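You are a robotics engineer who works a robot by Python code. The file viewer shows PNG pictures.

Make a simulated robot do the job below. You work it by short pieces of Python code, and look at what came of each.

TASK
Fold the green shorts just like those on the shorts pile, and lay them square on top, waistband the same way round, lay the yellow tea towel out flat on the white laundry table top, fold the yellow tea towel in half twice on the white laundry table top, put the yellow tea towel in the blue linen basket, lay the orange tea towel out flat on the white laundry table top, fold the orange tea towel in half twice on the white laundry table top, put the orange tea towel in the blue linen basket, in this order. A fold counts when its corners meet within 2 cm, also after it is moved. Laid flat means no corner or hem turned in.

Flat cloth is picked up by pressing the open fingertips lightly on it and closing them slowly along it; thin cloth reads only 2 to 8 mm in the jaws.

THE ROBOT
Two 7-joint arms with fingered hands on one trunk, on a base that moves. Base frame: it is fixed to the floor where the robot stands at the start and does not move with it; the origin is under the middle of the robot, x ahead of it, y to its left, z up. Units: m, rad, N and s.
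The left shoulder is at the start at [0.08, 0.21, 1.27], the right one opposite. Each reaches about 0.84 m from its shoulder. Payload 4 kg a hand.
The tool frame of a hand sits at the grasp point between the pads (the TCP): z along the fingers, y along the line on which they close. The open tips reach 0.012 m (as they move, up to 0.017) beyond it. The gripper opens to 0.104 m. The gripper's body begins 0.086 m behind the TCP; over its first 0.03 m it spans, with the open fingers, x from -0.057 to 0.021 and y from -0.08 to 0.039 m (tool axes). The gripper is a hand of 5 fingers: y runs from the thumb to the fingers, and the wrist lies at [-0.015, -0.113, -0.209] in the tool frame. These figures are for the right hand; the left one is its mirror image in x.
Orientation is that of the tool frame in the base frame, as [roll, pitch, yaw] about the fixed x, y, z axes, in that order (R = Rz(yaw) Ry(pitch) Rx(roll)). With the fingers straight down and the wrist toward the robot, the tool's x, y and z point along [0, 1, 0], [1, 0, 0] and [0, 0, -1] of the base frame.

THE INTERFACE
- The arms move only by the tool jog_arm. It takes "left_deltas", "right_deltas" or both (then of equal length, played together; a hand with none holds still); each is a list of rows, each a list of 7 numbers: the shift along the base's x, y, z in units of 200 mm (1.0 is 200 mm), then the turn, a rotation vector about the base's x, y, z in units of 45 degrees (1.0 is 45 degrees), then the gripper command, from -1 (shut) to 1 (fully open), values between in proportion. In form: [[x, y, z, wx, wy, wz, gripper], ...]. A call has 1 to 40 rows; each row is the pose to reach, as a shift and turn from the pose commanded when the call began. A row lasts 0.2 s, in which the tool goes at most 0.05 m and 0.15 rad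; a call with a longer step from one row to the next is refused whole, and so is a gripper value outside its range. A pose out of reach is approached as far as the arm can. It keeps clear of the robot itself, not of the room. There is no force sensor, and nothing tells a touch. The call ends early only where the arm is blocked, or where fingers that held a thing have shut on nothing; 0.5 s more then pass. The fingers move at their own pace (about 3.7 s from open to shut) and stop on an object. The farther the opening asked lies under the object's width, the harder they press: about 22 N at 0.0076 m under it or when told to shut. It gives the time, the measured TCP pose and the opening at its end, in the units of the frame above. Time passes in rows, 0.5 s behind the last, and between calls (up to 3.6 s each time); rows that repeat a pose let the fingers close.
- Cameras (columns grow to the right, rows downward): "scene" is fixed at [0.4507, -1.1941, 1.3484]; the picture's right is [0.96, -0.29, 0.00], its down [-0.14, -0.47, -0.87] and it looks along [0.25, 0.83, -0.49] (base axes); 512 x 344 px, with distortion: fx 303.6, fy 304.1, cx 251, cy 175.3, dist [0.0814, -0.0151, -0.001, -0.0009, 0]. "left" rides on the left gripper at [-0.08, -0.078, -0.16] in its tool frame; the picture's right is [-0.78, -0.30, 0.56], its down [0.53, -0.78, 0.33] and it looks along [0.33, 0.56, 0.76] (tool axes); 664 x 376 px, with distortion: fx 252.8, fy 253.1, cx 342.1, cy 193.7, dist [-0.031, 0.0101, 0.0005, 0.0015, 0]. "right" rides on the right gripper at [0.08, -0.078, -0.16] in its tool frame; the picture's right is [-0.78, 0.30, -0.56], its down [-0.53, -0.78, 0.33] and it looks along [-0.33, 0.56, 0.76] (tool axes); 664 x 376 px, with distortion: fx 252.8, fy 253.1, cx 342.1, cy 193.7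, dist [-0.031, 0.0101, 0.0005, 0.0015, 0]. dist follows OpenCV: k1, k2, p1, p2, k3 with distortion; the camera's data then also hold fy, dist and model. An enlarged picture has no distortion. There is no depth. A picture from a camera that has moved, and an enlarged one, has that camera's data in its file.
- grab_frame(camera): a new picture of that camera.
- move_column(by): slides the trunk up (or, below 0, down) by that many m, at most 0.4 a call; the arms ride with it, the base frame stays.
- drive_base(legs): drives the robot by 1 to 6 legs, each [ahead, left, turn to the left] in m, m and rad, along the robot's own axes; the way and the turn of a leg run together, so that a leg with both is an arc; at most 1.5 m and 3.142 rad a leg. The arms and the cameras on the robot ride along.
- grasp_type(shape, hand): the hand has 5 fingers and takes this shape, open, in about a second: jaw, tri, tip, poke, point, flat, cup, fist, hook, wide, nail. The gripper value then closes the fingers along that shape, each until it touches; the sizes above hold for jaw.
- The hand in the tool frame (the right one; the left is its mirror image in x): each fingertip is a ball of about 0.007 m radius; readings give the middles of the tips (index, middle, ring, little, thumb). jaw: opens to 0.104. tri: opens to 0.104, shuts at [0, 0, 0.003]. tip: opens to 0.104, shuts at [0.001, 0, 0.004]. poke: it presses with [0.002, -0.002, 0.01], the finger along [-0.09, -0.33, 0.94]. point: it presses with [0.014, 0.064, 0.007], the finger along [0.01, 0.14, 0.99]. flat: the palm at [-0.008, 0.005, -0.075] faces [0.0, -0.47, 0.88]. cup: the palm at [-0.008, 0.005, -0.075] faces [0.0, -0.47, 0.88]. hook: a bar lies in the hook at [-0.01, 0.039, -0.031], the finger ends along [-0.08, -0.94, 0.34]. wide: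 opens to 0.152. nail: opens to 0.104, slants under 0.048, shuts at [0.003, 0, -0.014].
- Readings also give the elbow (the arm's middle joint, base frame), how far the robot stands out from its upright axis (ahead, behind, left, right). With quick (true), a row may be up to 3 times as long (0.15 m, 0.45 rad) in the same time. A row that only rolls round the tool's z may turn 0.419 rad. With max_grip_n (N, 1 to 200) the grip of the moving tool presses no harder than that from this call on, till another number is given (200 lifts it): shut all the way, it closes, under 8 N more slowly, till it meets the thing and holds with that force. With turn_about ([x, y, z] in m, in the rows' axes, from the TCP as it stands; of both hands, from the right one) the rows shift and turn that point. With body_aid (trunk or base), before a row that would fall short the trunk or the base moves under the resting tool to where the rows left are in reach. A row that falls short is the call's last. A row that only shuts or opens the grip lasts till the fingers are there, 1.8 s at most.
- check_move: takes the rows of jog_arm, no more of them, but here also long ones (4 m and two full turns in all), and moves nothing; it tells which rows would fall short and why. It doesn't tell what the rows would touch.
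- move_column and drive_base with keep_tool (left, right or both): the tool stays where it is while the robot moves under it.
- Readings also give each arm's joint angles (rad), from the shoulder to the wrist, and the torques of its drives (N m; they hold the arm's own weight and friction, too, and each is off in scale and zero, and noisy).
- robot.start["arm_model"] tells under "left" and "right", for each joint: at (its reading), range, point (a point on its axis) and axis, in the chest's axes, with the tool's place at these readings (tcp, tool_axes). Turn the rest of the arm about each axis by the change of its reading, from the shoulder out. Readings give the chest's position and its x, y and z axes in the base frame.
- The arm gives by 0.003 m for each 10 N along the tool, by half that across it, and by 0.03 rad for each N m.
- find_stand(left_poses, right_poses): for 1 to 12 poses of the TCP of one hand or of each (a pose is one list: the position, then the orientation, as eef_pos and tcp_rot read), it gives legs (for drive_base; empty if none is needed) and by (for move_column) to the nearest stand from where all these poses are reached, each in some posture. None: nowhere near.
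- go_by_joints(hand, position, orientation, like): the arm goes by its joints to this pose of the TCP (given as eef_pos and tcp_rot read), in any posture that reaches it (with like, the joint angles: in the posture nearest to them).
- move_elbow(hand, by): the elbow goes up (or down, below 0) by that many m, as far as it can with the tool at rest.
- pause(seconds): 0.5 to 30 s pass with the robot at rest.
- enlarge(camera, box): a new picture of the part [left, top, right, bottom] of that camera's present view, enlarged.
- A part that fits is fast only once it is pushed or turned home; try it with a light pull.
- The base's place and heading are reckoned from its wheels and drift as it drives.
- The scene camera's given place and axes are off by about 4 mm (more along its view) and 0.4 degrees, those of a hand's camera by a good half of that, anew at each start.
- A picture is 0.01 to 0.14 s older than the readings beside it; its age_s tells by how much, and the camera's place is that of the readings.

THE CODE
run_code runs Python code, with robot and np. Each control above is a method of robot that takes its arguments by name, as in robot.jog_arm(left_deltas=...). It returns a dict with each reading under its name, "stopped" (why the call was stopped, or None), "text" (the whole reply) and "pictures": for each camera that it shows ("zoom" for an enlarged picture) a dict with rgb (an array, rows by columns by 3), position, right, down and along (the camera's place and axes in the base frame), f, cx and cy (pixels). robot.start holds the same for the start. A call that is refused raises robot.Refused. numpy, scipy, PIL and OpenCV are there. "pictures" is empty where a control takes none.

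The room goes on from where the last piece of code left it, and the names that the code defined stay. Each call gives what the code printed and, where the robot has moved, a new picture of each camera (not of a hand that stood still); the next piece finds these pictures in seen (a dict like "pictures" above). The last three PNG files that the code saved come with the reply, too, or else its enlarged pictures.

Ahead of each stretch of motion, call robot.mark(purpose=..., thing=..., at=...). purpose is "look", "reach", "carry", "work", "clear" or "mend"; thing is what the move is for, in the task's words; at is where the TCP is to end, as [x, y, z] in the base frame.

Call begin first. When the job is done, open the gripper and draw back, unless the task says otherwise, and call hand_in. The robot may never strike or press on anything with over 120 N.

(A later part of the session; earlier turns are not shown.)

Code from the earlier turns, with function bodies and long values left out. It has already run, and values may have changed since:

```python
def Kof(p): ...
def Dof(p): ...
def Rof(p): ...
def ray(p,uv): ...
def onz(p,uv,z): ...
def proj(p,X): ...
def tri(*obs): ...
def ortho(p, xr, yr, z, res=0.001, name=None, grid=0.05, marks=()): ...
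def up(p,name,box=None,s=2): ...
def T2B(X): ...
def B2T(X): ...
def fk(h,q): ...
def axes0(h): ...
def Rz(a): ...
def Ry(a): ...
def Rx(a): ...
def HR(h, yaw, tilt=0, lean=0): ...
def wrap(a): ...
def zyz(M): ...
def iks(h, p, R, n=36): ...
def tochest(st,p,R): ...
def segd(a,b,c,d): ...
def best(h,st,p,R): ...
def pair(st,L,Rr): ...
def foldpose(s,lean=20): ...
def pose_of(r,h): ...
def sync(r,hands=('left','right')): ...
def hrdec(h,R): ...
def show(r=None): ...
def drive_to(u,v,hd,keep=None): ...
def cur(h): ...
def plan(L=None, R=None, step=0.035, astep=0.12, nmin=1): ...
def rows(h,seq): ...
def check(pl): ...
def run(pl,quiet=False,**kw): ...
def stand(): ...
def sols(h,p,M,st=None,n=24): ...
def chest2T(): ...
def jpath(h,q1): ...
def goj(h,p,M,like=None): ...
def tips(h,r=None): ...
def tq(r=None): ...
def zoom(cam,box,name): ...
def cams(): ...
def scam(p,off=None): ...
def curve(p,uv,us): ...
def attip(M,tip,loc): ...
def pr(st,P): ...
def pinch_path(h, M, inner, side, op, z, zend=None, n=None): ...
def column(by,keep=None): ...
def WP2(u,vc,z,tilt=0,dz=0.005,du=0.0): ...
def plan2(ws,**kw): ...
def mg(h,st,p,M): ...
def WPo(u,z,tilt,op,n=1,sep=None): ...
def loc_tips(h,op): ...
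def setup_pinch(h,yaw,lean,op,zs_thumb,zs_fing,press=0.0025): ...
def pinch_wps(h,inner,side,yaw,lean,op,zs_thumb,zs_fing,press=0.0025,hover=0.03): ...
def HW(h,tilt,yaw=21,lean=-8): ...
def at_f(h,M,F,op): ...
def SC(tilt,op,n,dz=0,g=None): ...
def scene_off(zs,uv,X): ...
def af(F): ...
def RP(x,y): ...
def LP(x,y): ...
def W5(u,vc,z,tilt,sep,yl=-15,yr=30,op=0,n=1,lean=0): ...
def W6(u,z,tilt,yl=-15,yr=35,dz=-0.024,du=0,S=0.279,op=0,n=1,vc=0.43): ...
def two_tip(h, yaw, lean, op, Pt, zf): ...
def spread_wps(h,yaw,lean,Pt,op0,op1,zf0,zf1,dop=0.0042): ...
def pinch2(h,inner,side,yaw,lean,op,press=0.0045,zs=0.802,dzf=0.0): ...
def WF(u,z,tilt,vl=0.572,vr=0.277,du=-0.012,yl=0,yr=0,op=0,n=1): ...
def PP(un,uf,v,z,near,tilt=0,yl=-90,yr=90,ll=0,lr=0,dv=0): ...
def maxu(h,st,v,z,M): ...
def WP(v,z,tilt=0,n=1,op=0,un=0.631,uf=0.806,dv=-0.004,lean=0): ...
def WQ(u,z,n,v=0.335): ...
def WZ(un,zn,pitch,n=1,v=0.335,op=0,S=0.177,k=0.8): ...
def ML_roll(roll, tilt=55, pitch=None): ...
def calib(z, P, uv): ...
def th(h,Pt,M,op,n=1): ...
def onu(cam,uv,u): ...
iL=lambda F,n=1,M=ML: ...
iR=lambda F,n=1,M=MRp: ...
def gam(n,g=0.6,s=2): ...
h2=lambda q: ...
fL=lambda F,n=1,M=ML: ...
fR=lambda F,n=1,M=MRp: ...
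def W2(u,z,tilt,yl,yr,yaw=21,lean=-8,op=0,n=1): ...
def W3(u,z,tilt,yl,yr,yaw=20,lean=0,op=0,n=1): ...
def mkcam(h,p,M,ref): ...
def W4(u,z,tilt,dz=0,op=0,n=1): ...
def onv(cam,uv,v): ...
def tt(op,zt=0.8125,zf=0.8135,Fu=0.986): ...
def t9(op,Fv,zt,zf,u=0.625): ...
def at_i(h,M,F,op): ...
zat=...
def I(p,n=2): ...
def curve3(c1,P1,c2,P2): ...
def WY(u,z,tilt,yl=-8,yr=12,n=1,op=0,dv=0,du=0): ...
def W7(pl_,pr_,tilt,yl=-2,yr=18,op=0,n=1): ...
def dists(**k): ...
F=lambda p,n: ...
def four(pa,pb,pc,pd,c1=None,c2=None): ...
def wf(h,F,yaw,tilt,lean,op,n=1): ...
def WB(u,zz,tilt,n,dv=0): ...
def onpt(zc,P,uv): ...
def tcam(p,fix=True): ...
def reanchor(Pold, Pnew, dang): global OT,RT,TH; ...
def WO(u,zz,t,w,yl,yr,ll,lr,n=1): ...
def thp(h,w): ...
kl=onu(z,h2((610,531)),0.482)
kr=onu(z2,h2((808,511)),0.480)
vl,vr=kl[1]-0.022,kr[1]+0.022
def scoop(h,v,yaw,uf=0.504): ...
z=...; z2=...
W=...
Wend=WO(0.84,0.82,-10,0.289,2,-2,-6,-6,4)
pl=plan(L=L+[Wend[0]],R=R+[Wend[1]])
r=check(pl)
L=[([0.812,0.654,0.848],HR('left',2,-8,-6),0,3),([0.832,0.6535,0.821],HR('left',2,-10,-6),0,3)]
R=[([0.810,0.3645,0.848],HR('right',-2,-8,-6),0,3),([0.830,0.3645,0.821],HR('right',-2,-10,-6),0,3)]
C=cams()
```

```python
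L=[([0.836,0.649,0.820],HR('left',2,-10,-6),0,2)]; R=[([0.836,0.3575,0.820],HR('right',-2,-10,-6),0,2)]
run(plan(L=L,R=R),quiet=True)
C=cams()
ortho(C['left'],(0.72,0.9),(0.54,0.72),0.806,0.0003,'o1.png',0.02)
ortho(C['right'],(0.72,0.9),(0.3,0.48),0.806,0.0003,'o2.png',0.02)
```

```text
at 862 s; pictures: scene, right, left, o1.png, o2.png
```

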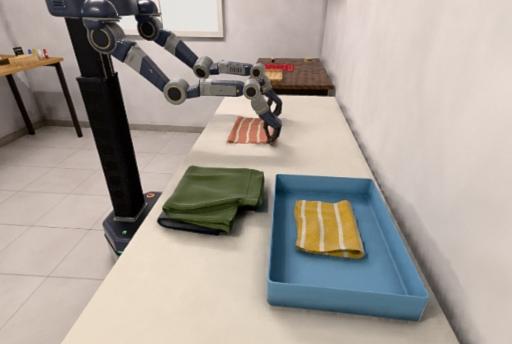

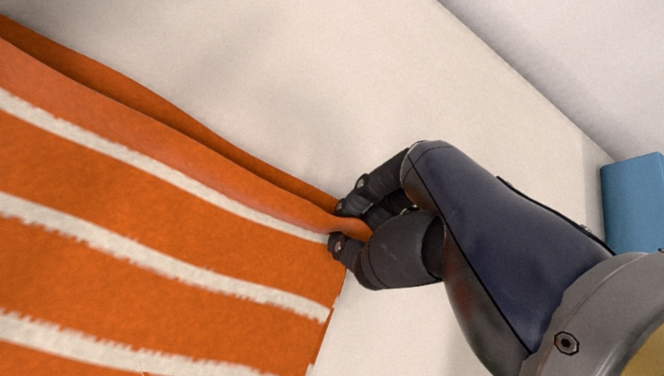

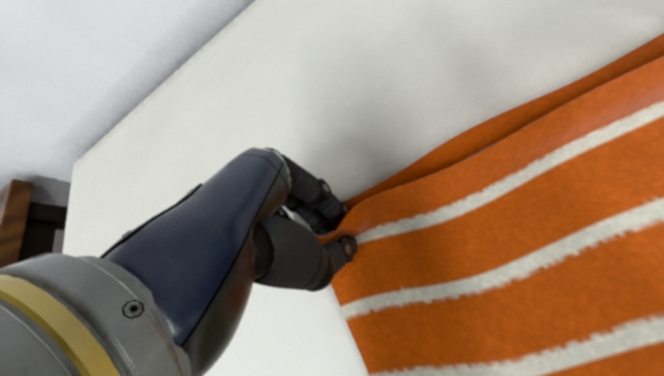

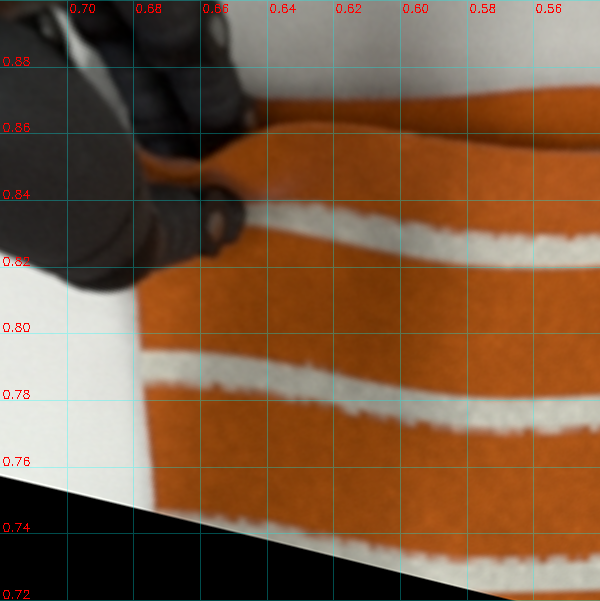

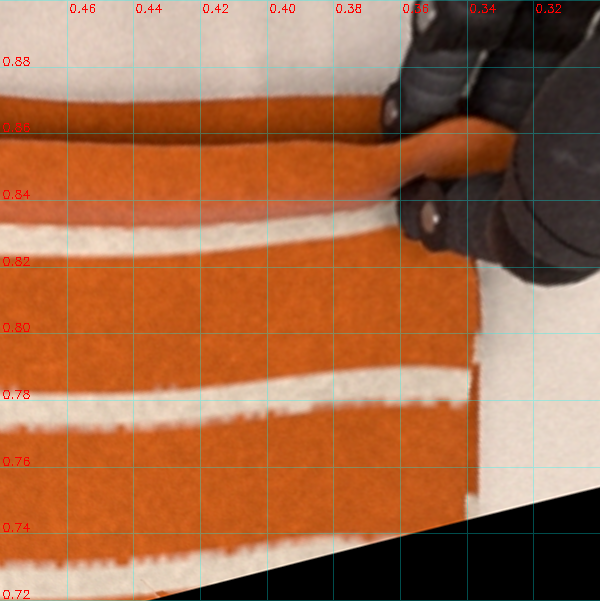

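```python
tl,tr=thp('left',L[0]),thp('right',R[0]); print(tl,tr)
L=[th('left',[tl[0]+0.001,tl[1],0.816],HR('left',2,0,-4),0.016,4),th('left',[tl[0]+0.002,tl[1],0.811],HR('left',2,9,-3),0.045,6),th('left',[0.80,tl[1],0.90],HR('left',0,10,-3),0.05,4)]
R=[th('right',[tr[0]+0.001,tr[1],0.816],HR('right',-2,0,-4),0.016,4),th('right',[tr[0]+0.002,tr[1],0.811],HR('right',-2,9,-3),0.045,6),th('right',[0.80,tr[1],0.90],HR('right',0,10,-3),0.05,4)]
for h,Wl in (('left',L),('right',R)): print([round((w[0]+loc_tips(h,w[2])@w[1].T)[:3,2].min(),4) for w in Wl])
pl=plan(L=L,R=R); r=check(pl)
if 'every row' in r['text']:
    robot.mark(purpose='clear',thing='orange tea towel',at=T2B(L[-1][0]).tolist())
    run(pl)
    C=cams()
    zs=zat('scene',[0.76,0.45,0.82],100,'zs.png',0.8)
    z=zat('left',[0.865,0.67,0.808],110,'zl.png',0.8)
    z2=zat('right',[0.865,0.343,0.808],110,'zr.png',0.8)
```

```text
[0.8281 0.6484 0.8185] [0.8281 0.3581 0.8185]
[np.float64(0.8138), np.float64(0.8184), np.float64(0.9093)]
[np.float64(0.8138), np.float64(0.8184), np.float64(0.9093)]
14 rows: every row is in reach
left fingertips at the last pose, as now bent (base frame): [[1.018, 0.233, 0.907], [1.024, 0.25, 0.906], [1.026, 0.267, 0.907], [1.032, 0.281, 0.919], [1.01, 0.244, 0.907]]
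right fingertips at the last pose, as now bent (base frame): [[0.902, -0.019, 0.906], [0.888, -0.032, 0.904], [0.879, -0.047, 0.906], [0.873, -0.061, 0.918], [0.889, -0.018, 0.907]]
t 866.0 stopped None base [0.1405 0.5076] -0.3 chest z 1.2193
left T [0.831  0.6487 0.9084] err mm [-0.5  0.2 -0.1] rot err 0.2 open 0.0481 q [0.26, 0.798, -0.641, 1.18, 0.208, -1.049, 0.401] elbow [0.4151 0.7804 0.998 ]
right T [0.8308 0.3573 0.9087] err mm [-0.7 -0.6  0.2] rot err 0.3 open 0.0497 q [-0.052, 0.717, -0.042, 1.18, 0.002, -1.07, 0.11] elbow [0.4025 0.3051 0.98  ]
at 866 s; pictures: scene, right, left, zs.png, zl.png, zr.png
```

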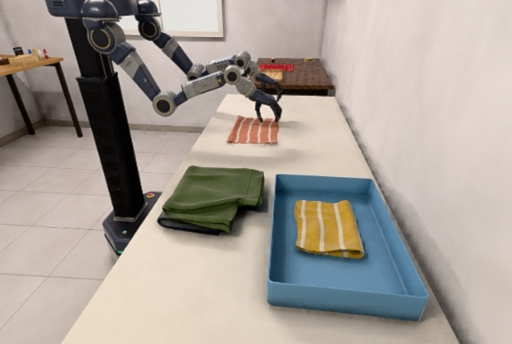

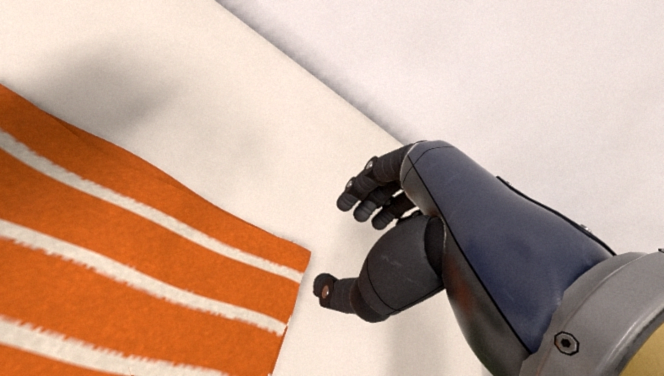

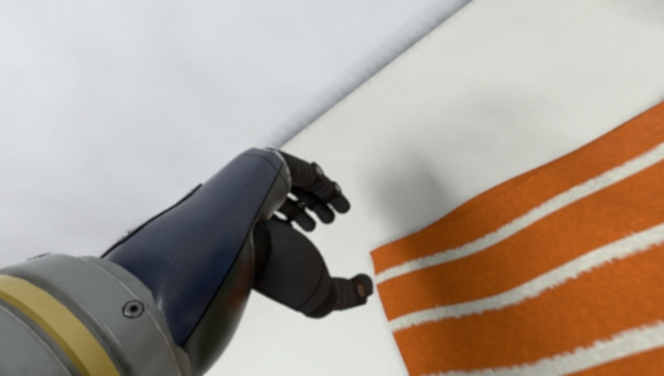

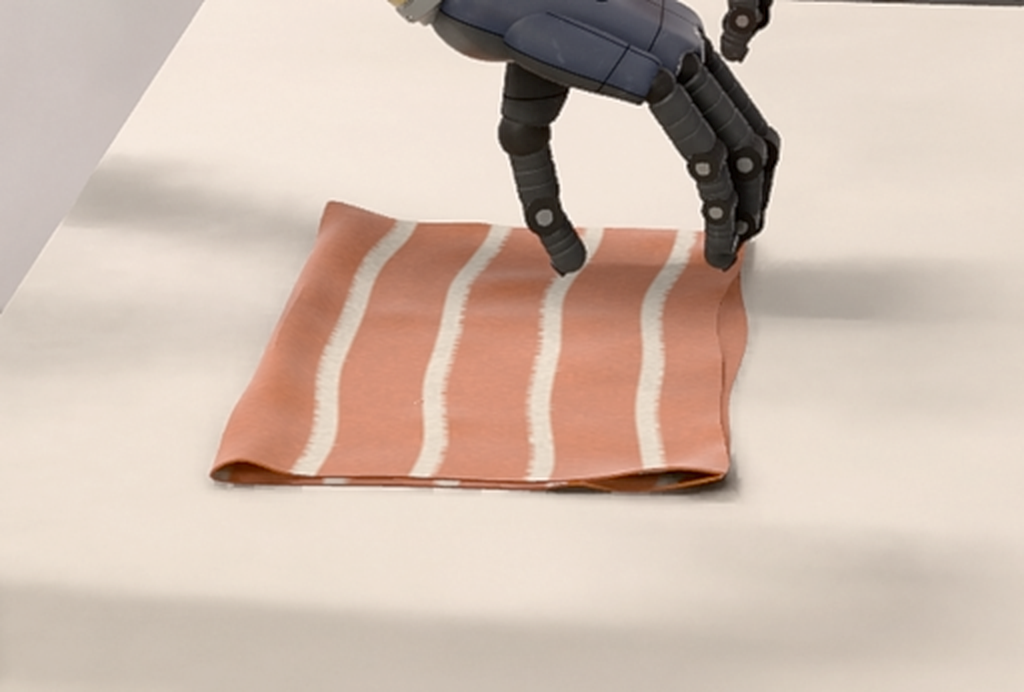

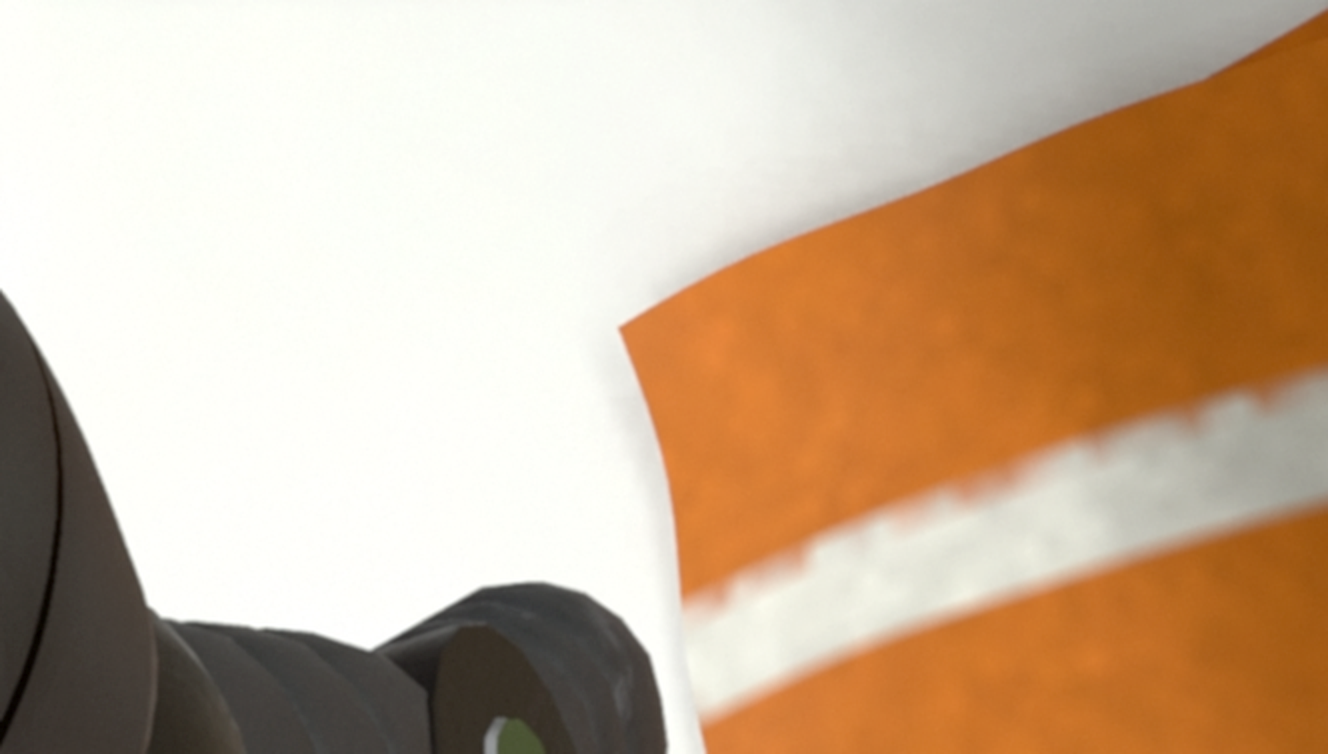

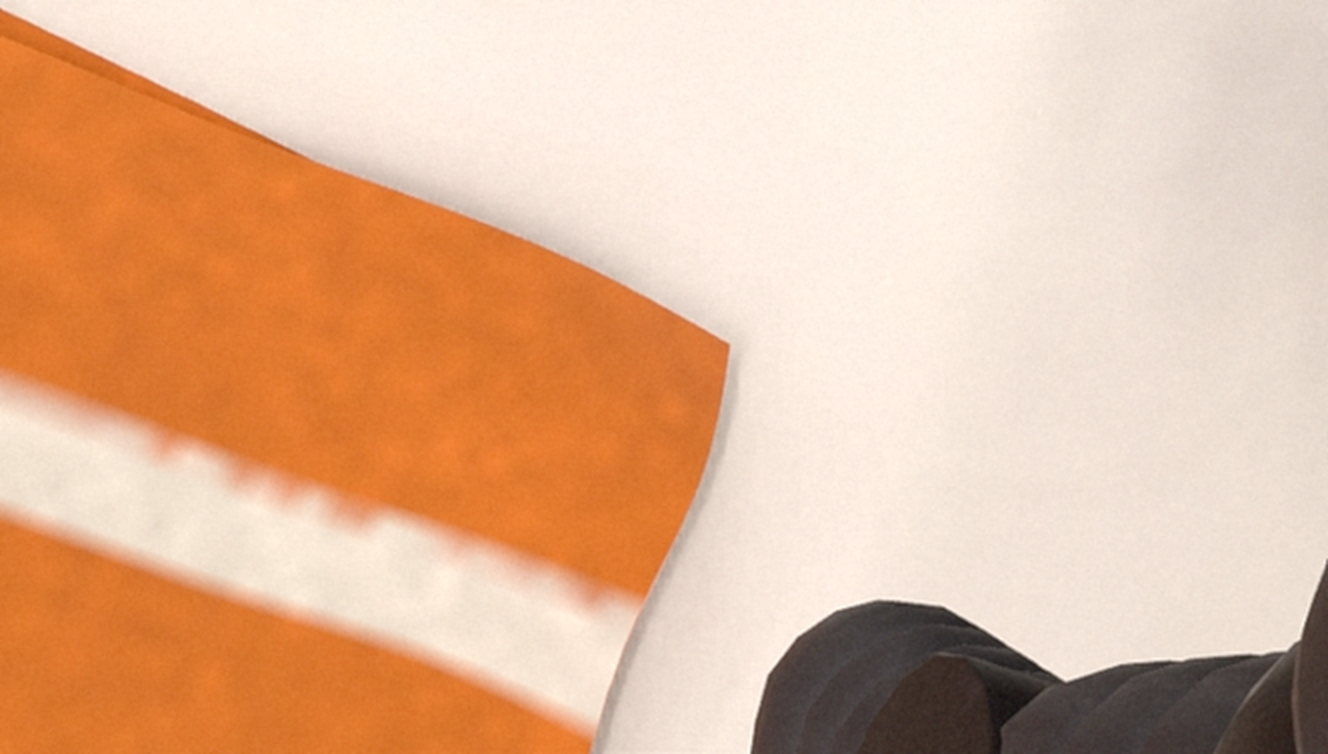

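```python
print(onz(z,h2((620,327)),0.811),onz(z2,h2((730,345)),0.811))
c0=np.array([0.758,0.507,0]); c1=np.array([0.645,0.51,0]); aL=np.array([0.675,0.648,0])-c0; aR=np.array([0.848,0.375,0])-c0
def turn(s):
    a=-np.pi/2*min(1,s/0.88); w=np.interp(s,[0,0.55,0.88,1],[0,0.33,0.8,1]); c=c0+(c1-c0)*w; k=1+0.004*min(1,s*3)
    f=a/(-np.pi/2)
    return th('left',c+Rz(a)@aL*k+[0,0,0.8075],HR('left',18-75*f,20,0),0.04),th('right',c+Rz(a)@aR*k+[0,0,0.8075],HR('right',42-60*f,20,0),0.04)
W=[turn(s) for s in np.linspace(0,1,25)]
up=lambda w,dz,n=1:(w[0]+[0,0,dz],w[1],w[2],n)
L=[up(W[0][0],0.03,5),up(W[0][0],0,3)]+[w[0] for w in W[1:]]+[up(W[-1][0],0.03,2)]
R=[up(W[0][1],0.03,5),up(W[0][1],0,3)]+[w[1] for w in W[1:]]+[up(W[-1][1],0.03,2)]
pl=plan(L=L,R=R); r=check(pl); print(W[-1][0][0],W[-1][1][0])
```

```text
[0.8707 0.6719 0.811 ] [0.8694 0.3392 0.811 ]
36 rows: every row is in reach
left fingertips at the last pose, as now bent (base frame): [[0.95, 0.155, 0.857], [0.967, 0.158, 0.857], [0.983, 0.161, 0.861], [0.998, 0.165, 0.873], [0.947, 0.217, 0.835]]
right fingertips at the last pose, as now bent (base frame): [[0.671, 0.134, 0.856], [0.66, 0.121, 0.857], [0.648, 0.11, 0.86], [0.636, 0.1, 0.872], [0.622, 0.171, 0.835]]
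[0.8001 0.5725 0.8196] [0.5361 0.412  0.8196]
at 866 s; pictures: scene
```

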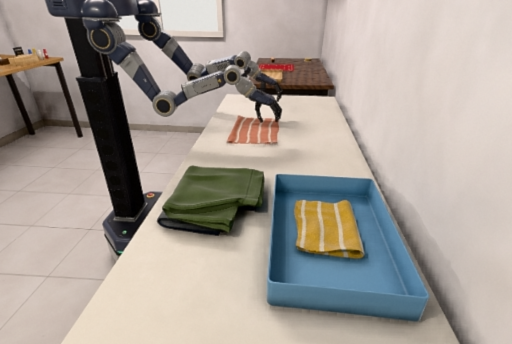

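```python
robot.mark(purpose='reach',thing='orange tea towel',at=T2B(L[1][0]).tolist())
run(plan(L=L[:2],R=R[:2]),quiet=True)
robot.mark(purpose='work',thing='orange tea towel',at=T2B(L[-2][0]).tolist())
run(plan(L=L[2:14],R=R[2:14]))
C=cams()
zs=zat('scene',[0.73,0.5,0.82],130,'zs.png',0.8)
```

```text
t 871.2 stopped None base [0.1405 0.5076] -0.3 chest z 1.2186
left T [0.8035 0.6524 0.8228] err mm [-1.2  1.2  3.2] rot err 0.4 open 0.0389 q [0.571, 0.653, -0.949, 1.117, 0.789, -0.571, -0.323] elbow [0.358  0.8235 0.973 ]
right T [0.7017 0.3577 0.8223] err mm [-0.5 -0.1  2.7] rot err 0.5 open 0.0414 q [-0.066, 0.105, 0.0, 1.604, 0.105, -0.71, -0.119] elbow [0.2322 0.2977 0.918 ]
at 871 s; pictures: scene, right, left, zs.png
```

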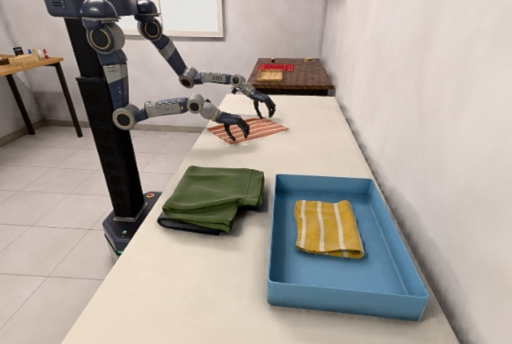

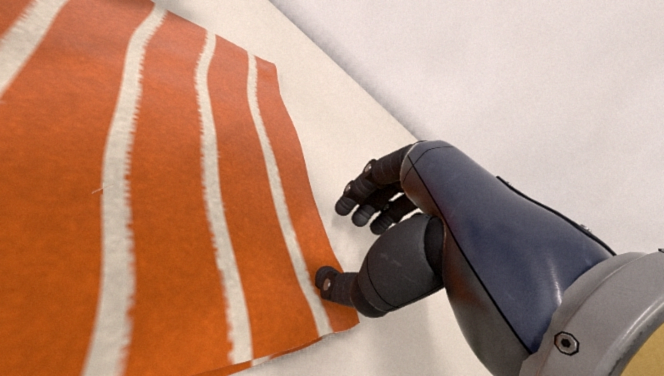

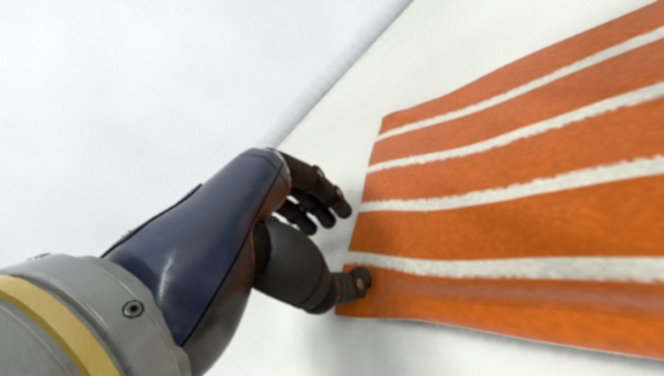

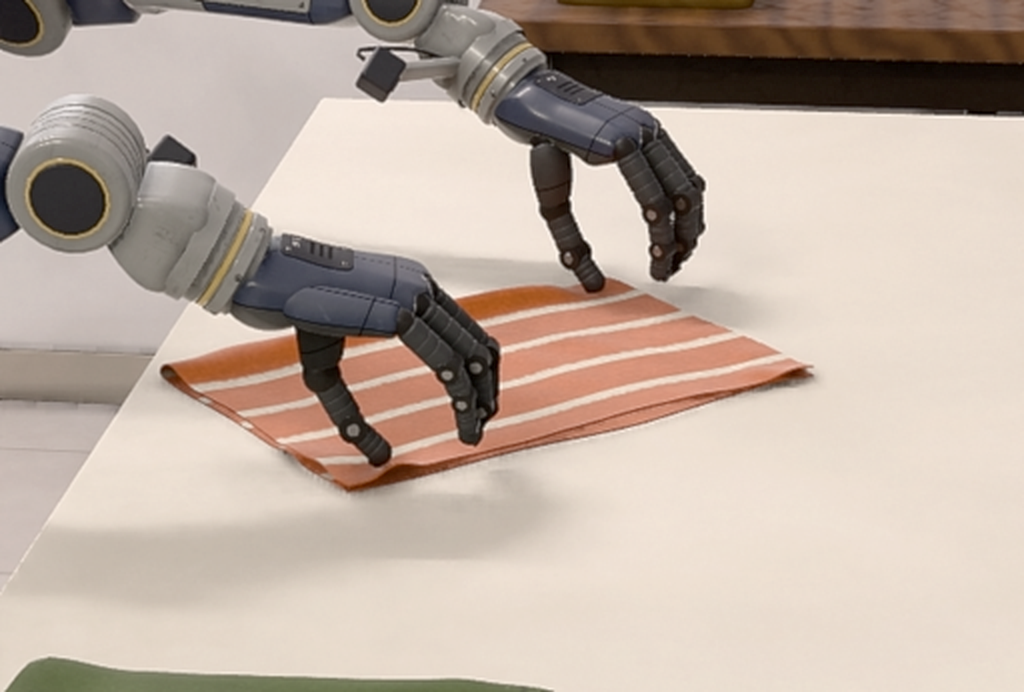

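```python
L3=L[14:-1]+[up(W[-1][0],0.04,2),([0.66,0.61,0.90],HR('left',-20,15,0),0.05,4)]
R3=R[14:-1]+[up(W[-1][1],0.03,2),([0.52,0.41,0.885],HR('right',0,12,0),0.055,4)]
run(plan(L=L3,R=R3))
C=cams()
zs=zat('scene',[0.65,0.5,0.82],110,'zs.png',0.8)
ortho(C['left'],(0.44,0.86),(0.34,0.68),0.805,0.0005,'o1.png',0.05)
ortho(C['right'],(0.44,0.86),(0.34,0.68),0.805,0.0005,'o2.png',0.05)
```

```text
t 875.7 stopped None base [0.1405 0.5076] -0.3 chest z 1.2189
left T [0.6593 0.6102 0.8999] err mm [-0.7  0.2 -0.1] rot err 0.3 open 0.049 q [0.866, 0.36, -1.189, 1.869, 0.272, -1.075, 0.106] elbow [0.2713 0.8037 0.935 ]
right T [0.5197 0.4094 0.8854] err mm [-0.3 -0.6  0.4] rot err 0.3 open 0.0541 q [-0.286, -0.267, -0.26, 2.222, -0.478, -1.208, 0.504] elbow [0.1285 0.2646 0.935 ]
at 876 s; pictures: scene, right, left, zs.png, o1.png, o2.png
```

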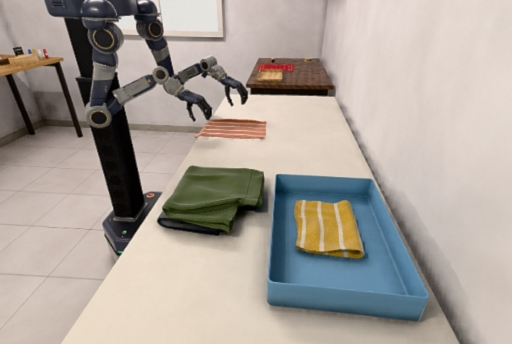

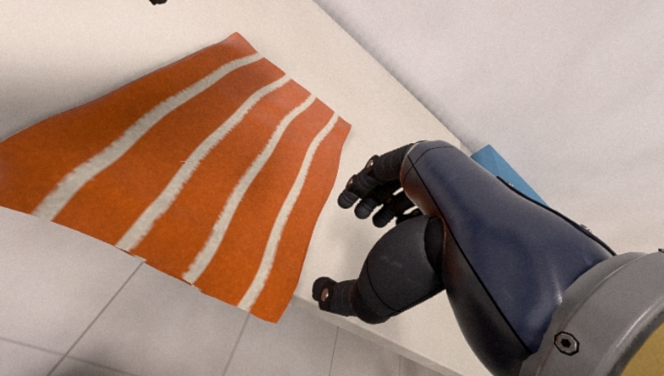

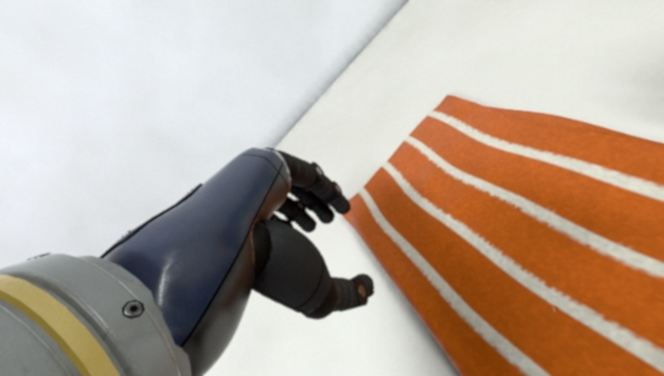

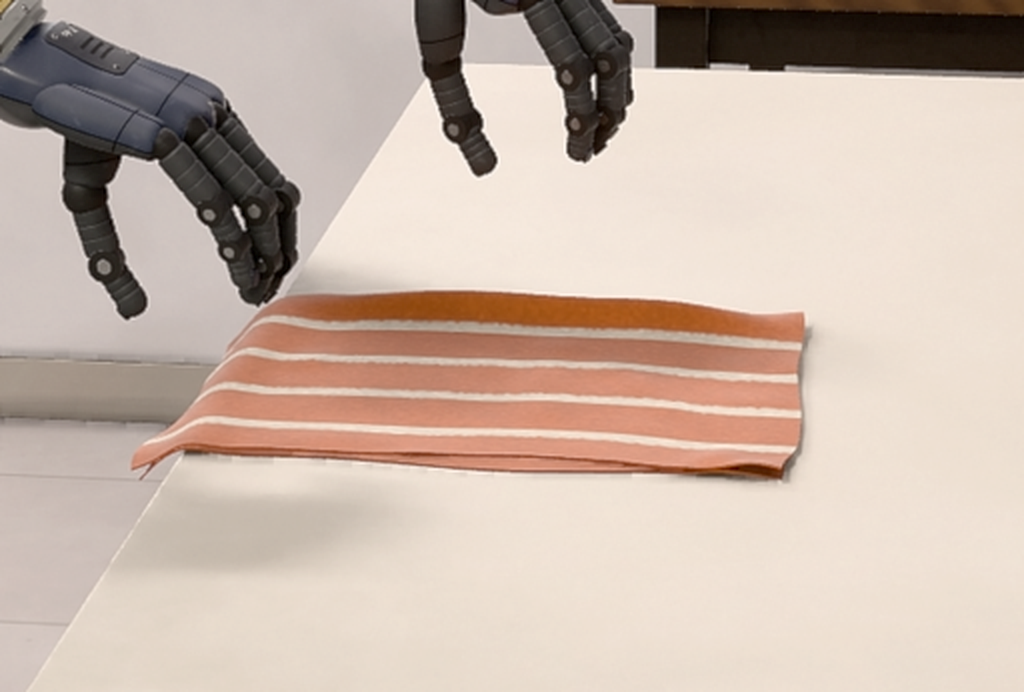

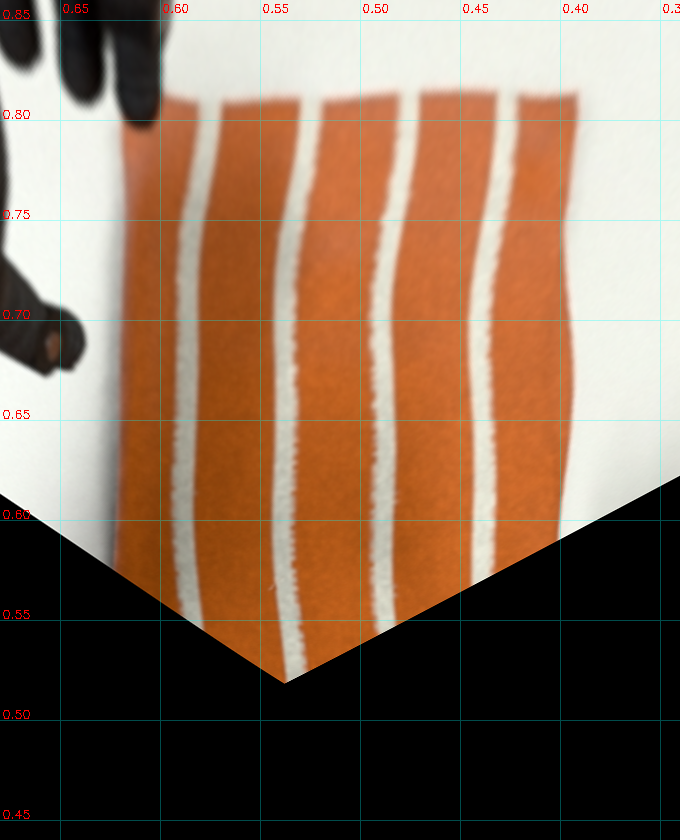

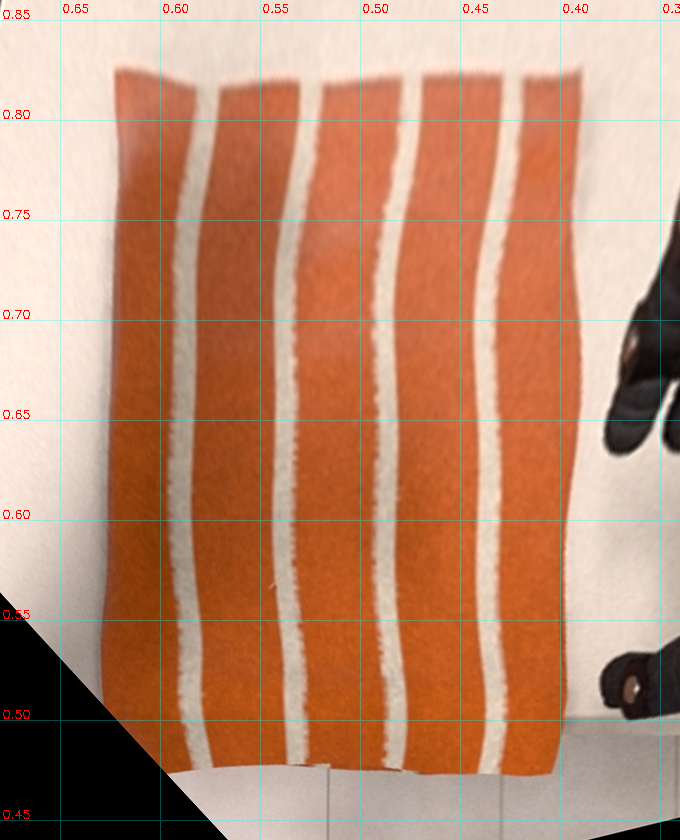

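```python
vl,vr=0.600,0.422
L=[th('left',[0.47,vl+0.01,0.865],HR('left',-14,18,0),0.062,5),th('left',[0.436,vl+0.008,0.79],HR('left',-10,32,-2),0.064,3),th('left',[0.458,vl+0.004,0.758],HR('left',-8,55,0),0.064,4)]
R=[th('right',[0.45,vr-0.01,0.85],HR('right',8,18,0),0.062,5),th('right',[0.436,vr-0.008,0.79],HR('right',10,32,-2),0.064,3),th('right',[0.458,vr-0.004,0.758],HR('right',10,55,0),0.064,4)]
pl=plan(L=L,R=R); r=check(pl)
if 'every row' in r['text']:
    robot.mark(purpose='reach',thing='orange tea towel',at=T2B([0.497,vl,0.815]).tolist())
    run(pl)
    C=cams()
    z=zat('left',[0.485,0.60,0.795],220,'zl.png',0.8)
    z2=zat('right',[0.485,0.42,0.795],220,'zr.png',0.8)
    zs=zat('scene',[0.52,0.45,0.80],60,'zs.png',0.8)
```

```text
12 rows: every row is in reach
left fingertips at the last pose, as now bent (base frame): [[0.685, 0.331, 0.815], [0.695, 0.345, 0.816], [0.701, 0.361, 0.818], [0.702, 0.378, 0.827], [0.657, 0.356, 0.763]]
right fingertips at the last pose, as now bent (base frame): [[0.619, 0.183, 0.817], [0.616, 0.167, 0.818], [0.608, 0.151, 0.82], [0.596, 0.14, 0.829], [0.578, 0.188, 0.761]]
t 880.6 stopped None base [0.1405 0.5076] -0.3 chest z 1.2192
left T [0.4778 0.6009 0.7923] err mm [-0.3 -0.3  0.3] rot err 0.1 open 0.0651 q [-0.138, -0.663, -0.232, 1.522, 0.257, 0.778, -0.339] elbow [0.0233 0.7498 0.995 ]
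right T [0.4776 0.4218 0.7913] err mm [-0.4  0.3 -0.7] rot err 0.3 open 0.063 q [0.354, -0.74, -0.265, 1.524, -0.475, 0.799, 0.164] elbow [0.0153 0.3679 1.011 ]
at 881 s; pictures: scene, right, left, zl.png, zr.png, zs.png
```

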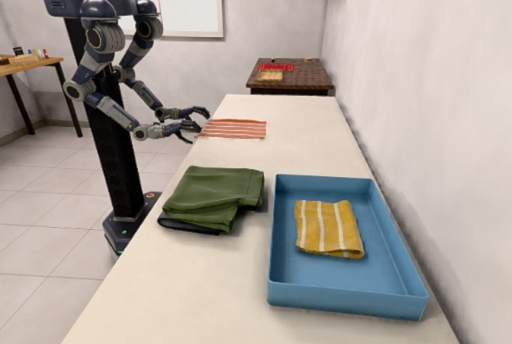

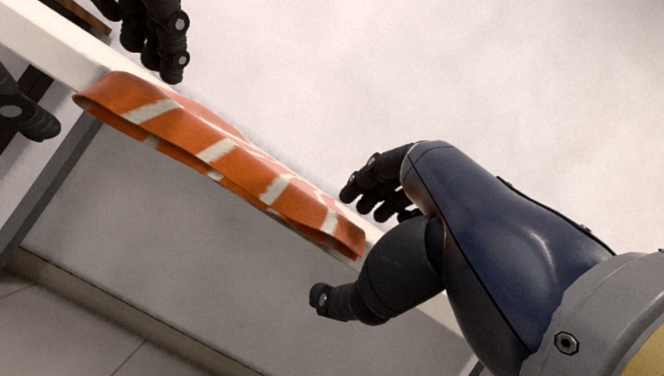

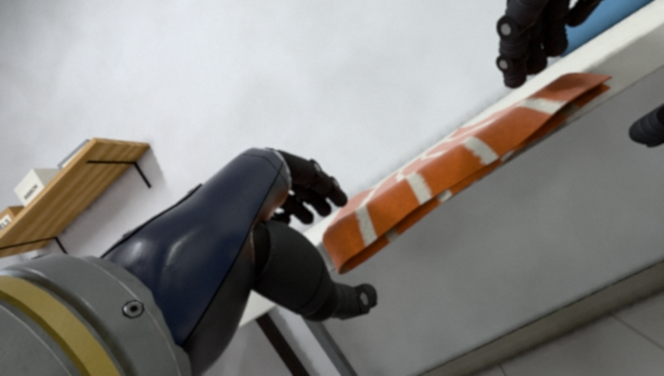

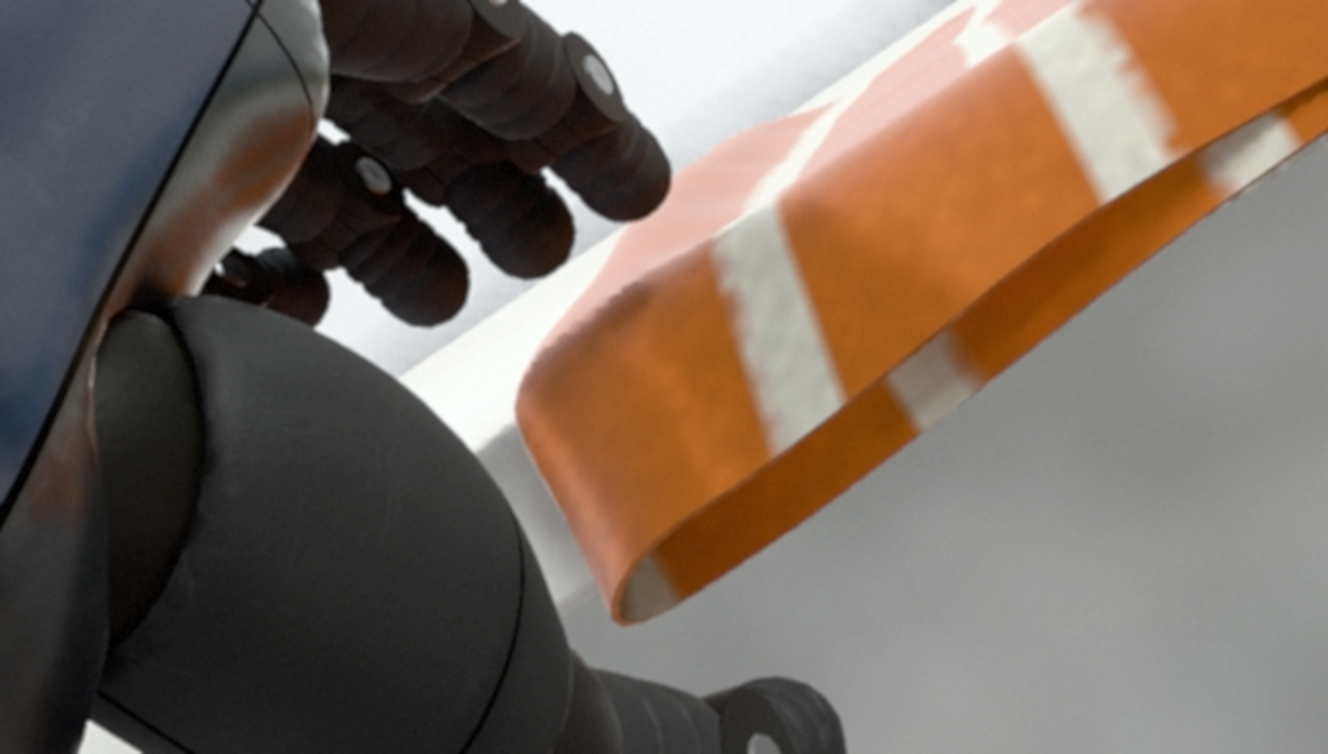

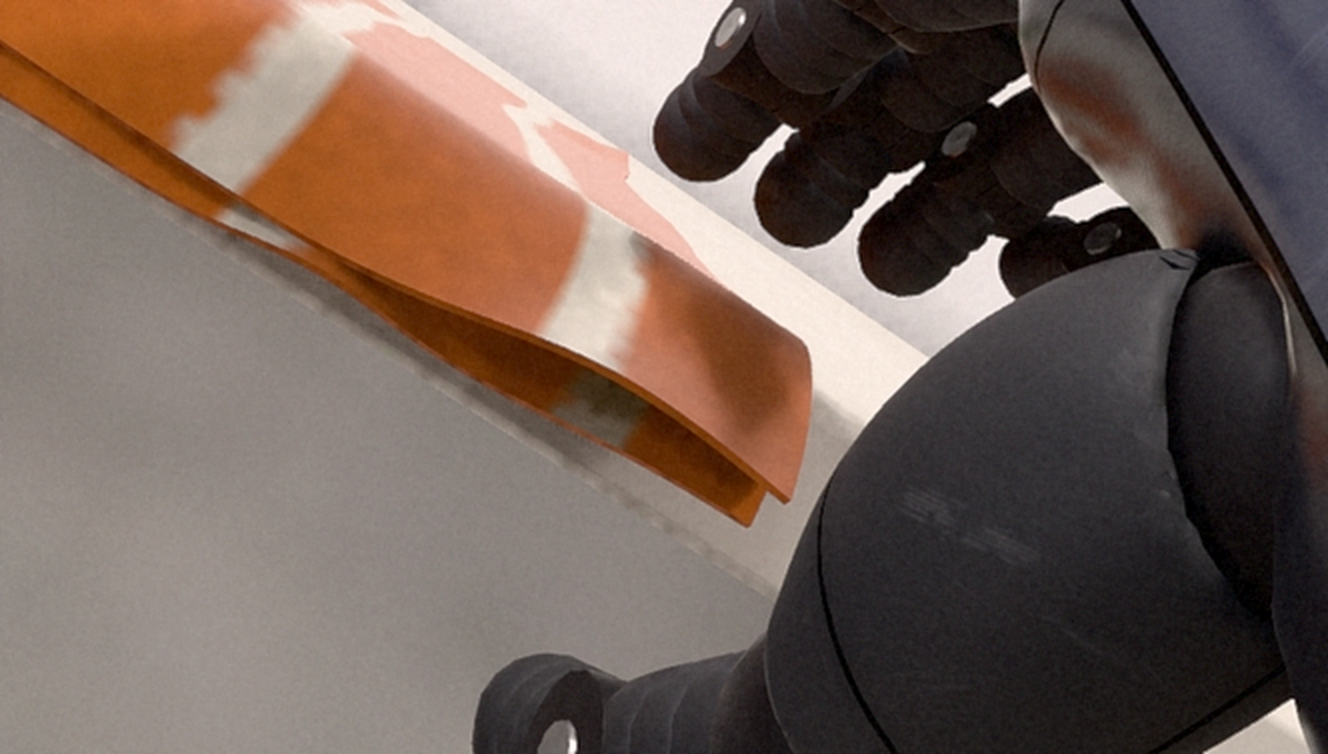

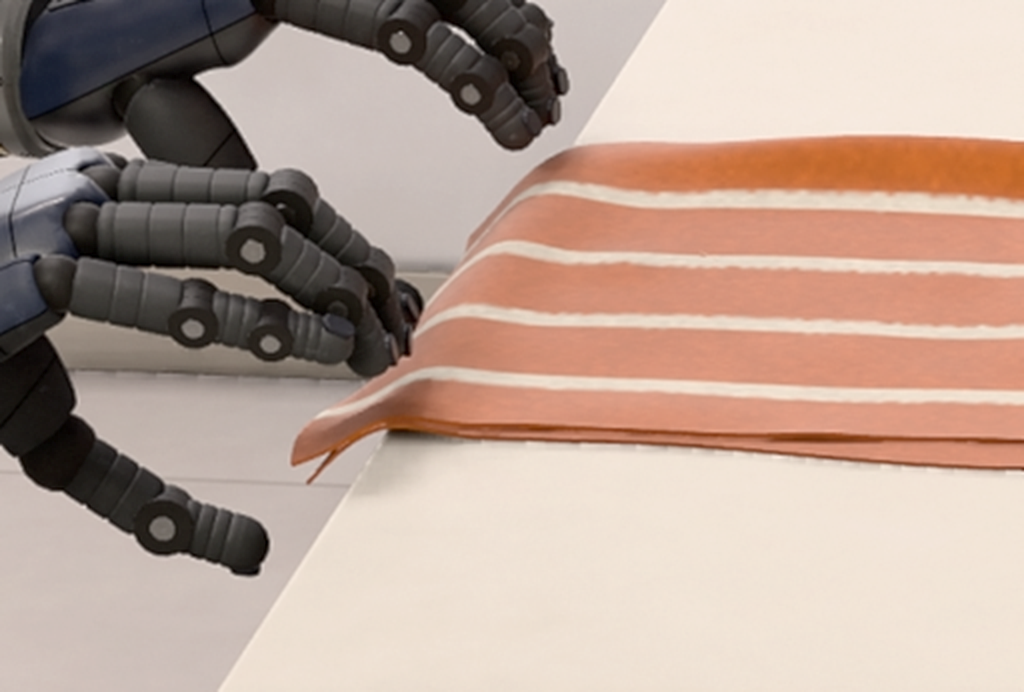

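```python
zq=zat('right',[0.485,0.615,0.785],110,'zr.png',0.8)
zp=zat('left',[0.485,0.405,0.79],110,'zl.png',0.8)
print(tri((z,h2((622,624))),(C['right'],(73,98))))
print(tri((z2,h2((790,502))),(C['left'],(612,76))),tri((z2,h2((750,525))),(C['left'],(610,87))))
```

```text
(array([0.4753, 0.6199, 0.7743]), [0.0011, 0.0011])
(array([0.4876, 0.395 , 0.7886]), [0.0008, 0.0008]) (array([0.4914, 0.3965, 0.7824]), [0.0007, 0.0007])
at 881 s; pictures: zr.png, zl.png
```

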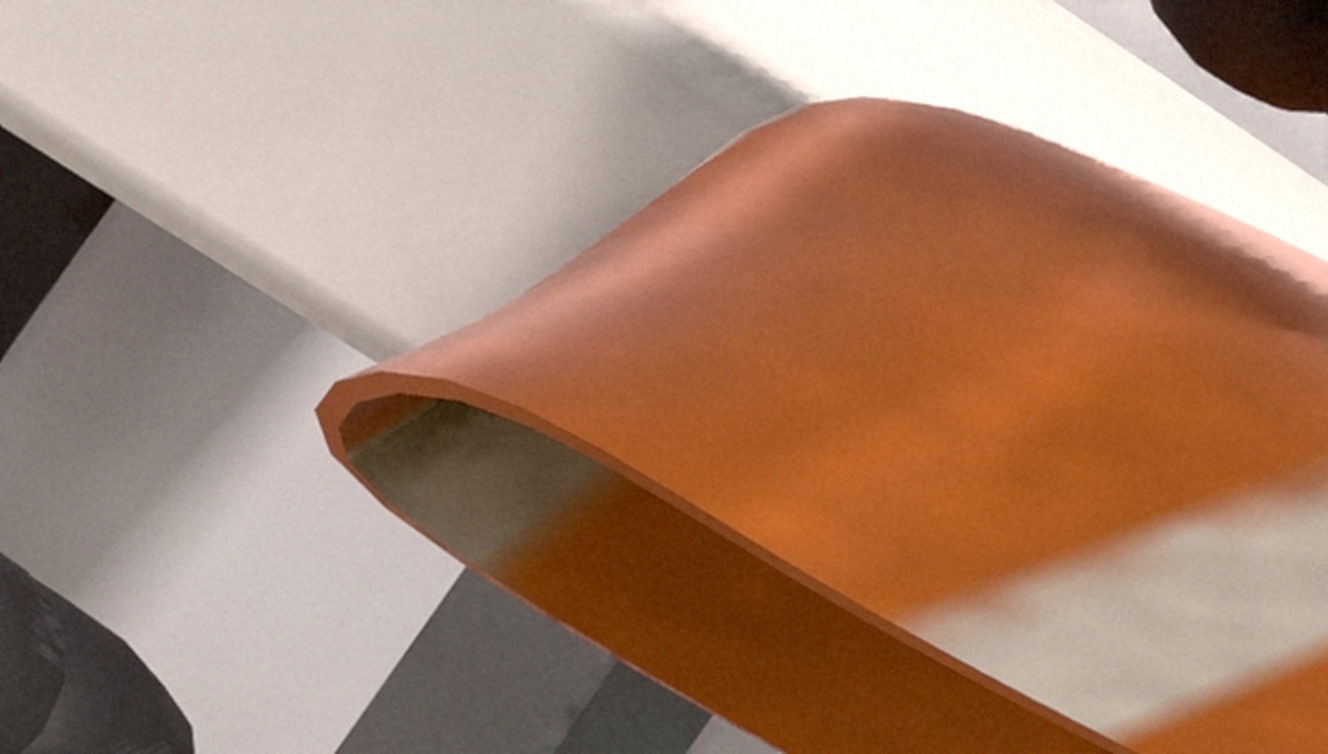

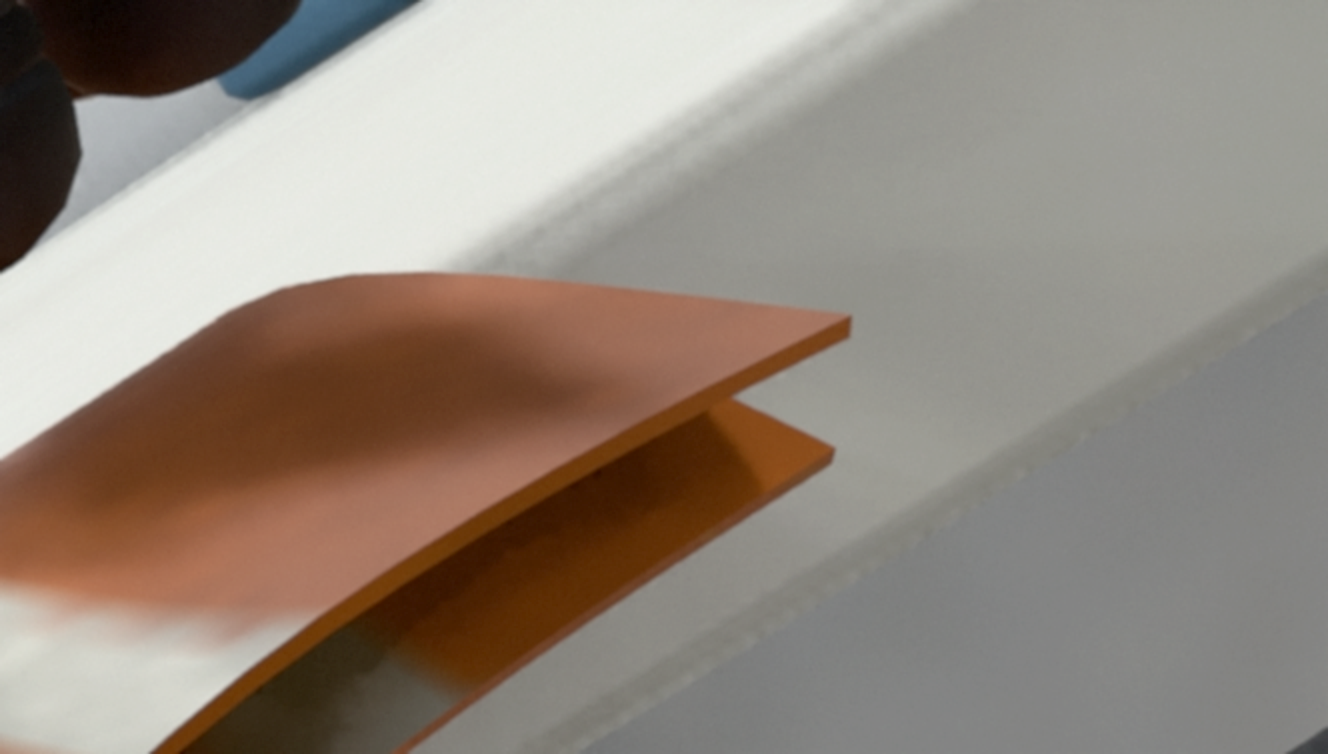

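```python
print(tri((z,h2((617,615))),(zq,h2((320,412)))))
print('top',tri((z2,h2((790,500))),(zp,h2((851,326)))),'bot',tri((z2,h2((750,525))),(zp,h2((833,455)))))
print('bot at stripe',tri((z2,h2((620,447))),(zp,h2((465,708)))))
print('bot stripe L',tri((z,h2((680,602))),(zq,h2((487,575)))))
print('slab lower edge',onz(zp,h2((1000,478)),0.777),onz(zq,h2((200,243)),0.777))
print('slab upper edge',onz(zp,h2((700,125)),0.80))
```

```text
(array([0.4738, 0.6192, 0.7753]), [0.0005, 0.0005])
top (array([0.4881, 0.395 , 0.7884]), [0.0013, 0.0013]) bot (array([0.4915, 0.3964, 0.7821]), [0.001, 0.001])
bot at stripe (array([0.4896, 0.4186, 0.7816]), [0.0013, 0.0013])
bot stripe L (array([0.4808, 0.6139, 0.7708]), [0.0005, 0.0005])
slab lower edge [0.4833 0.3972 0.777 ] [0.4876 0.6399 0.777 ]
slab upper edge [0.4942 0.3904 0.8   ]
at 881 s; pictures: none, as the robot has not moved
```

```python
vl,vr=0.597,0.418
ML,MR=HR('left',-8,56,0),HR('right',10,56,0)
L=[th('left',[0.470,vl+0.002,0.754],ML,0.062,1),th('left',[0.494,vl,0.756],ML,0.060,3),th('left',[0.492,vl,0.766],ML,0.052,2),th('left',[0.486,vl,0.780],ML,0.036,3),th('left',[0.482,vl,0.795],ML,0.019,4),th('left',[0.483,vl,0.804],ML,0.003,4),th('left',[0.484,vl,0.808],ML,0.0,2)]
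R=[th('right',[0.470,vr-0.003,0.760],MR,0.062,1),th('right',[0.495,vr,0.764],MR,0.054,3),th('right',[0.4945,vr,0.775],MR,0.043,2),th('right',[0.490,vr,0.786],MR,0.028,3),th('right',[0.488,vr,0.797],MR,0.0145,4),th('right',[0.494,vr,0.805],MR,0.003,4),th('right',[0.495,vr,0.809],MR,0.0,2)]
pl=plan(L=L,R=R); r=check(pl)
if 'every row' in r['text']:
    run(plan(L=L[:5],R=R[:5]))
    C=cams()
    zq=zat('right',[0.475,0.605,0.805],150,'zr.png',0.8)
    zp=zat('left',[0.485,0.415,0.805],150,'zl.png',0.8)
    zs=zat('scene',[0.52,0.45,0.80],60,'zs.png',0.8)
```

```text
19 rows: every row is in reach
left fingertips at the last pose, as now bent (base frame): [[0.693, 0.322, 0.845], [0.703, 0.336, 0.846], [0.709, 0.352, 0.848], [0.711, 0.369, 0.858], [0.659, 0.35, 0.781]]
right fingertips at the last pose, as now bent (base frame): [[0.637, 0.172, 0.847], [0.633, 0.156, 0.847], [0.626, 0.14, 0.849], [0.614, 0.128, 0.858], [0.592, 0.178, 0.782]]
t 883.7 stopped None base [0.1405 0.5076] -0.3 chest z 1.2192
left T [0.4884 0.5955 0.8103] err mm [-0.6 -0.5 -0.4] rot err 0.2 open 0.0214 q [-0.12, -0.66, -0.25, 1.574, 0.257, 0.74, -0.353] elbow [0.0237 0.7466 0.994 ]
right T [0.4932 0.4188 0.8111] err mm [-0.5 -0.2  0.3] rot err 0.4 open 0.0147 q [0.335, -0.726, -0.274, 1.587, -0.468, 0.742, 0.187] elbow [0.0165 0.3629 1.008 ]
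at 884 s; pictures: scene, right, left, zr.png, zl.png, zs.png
```

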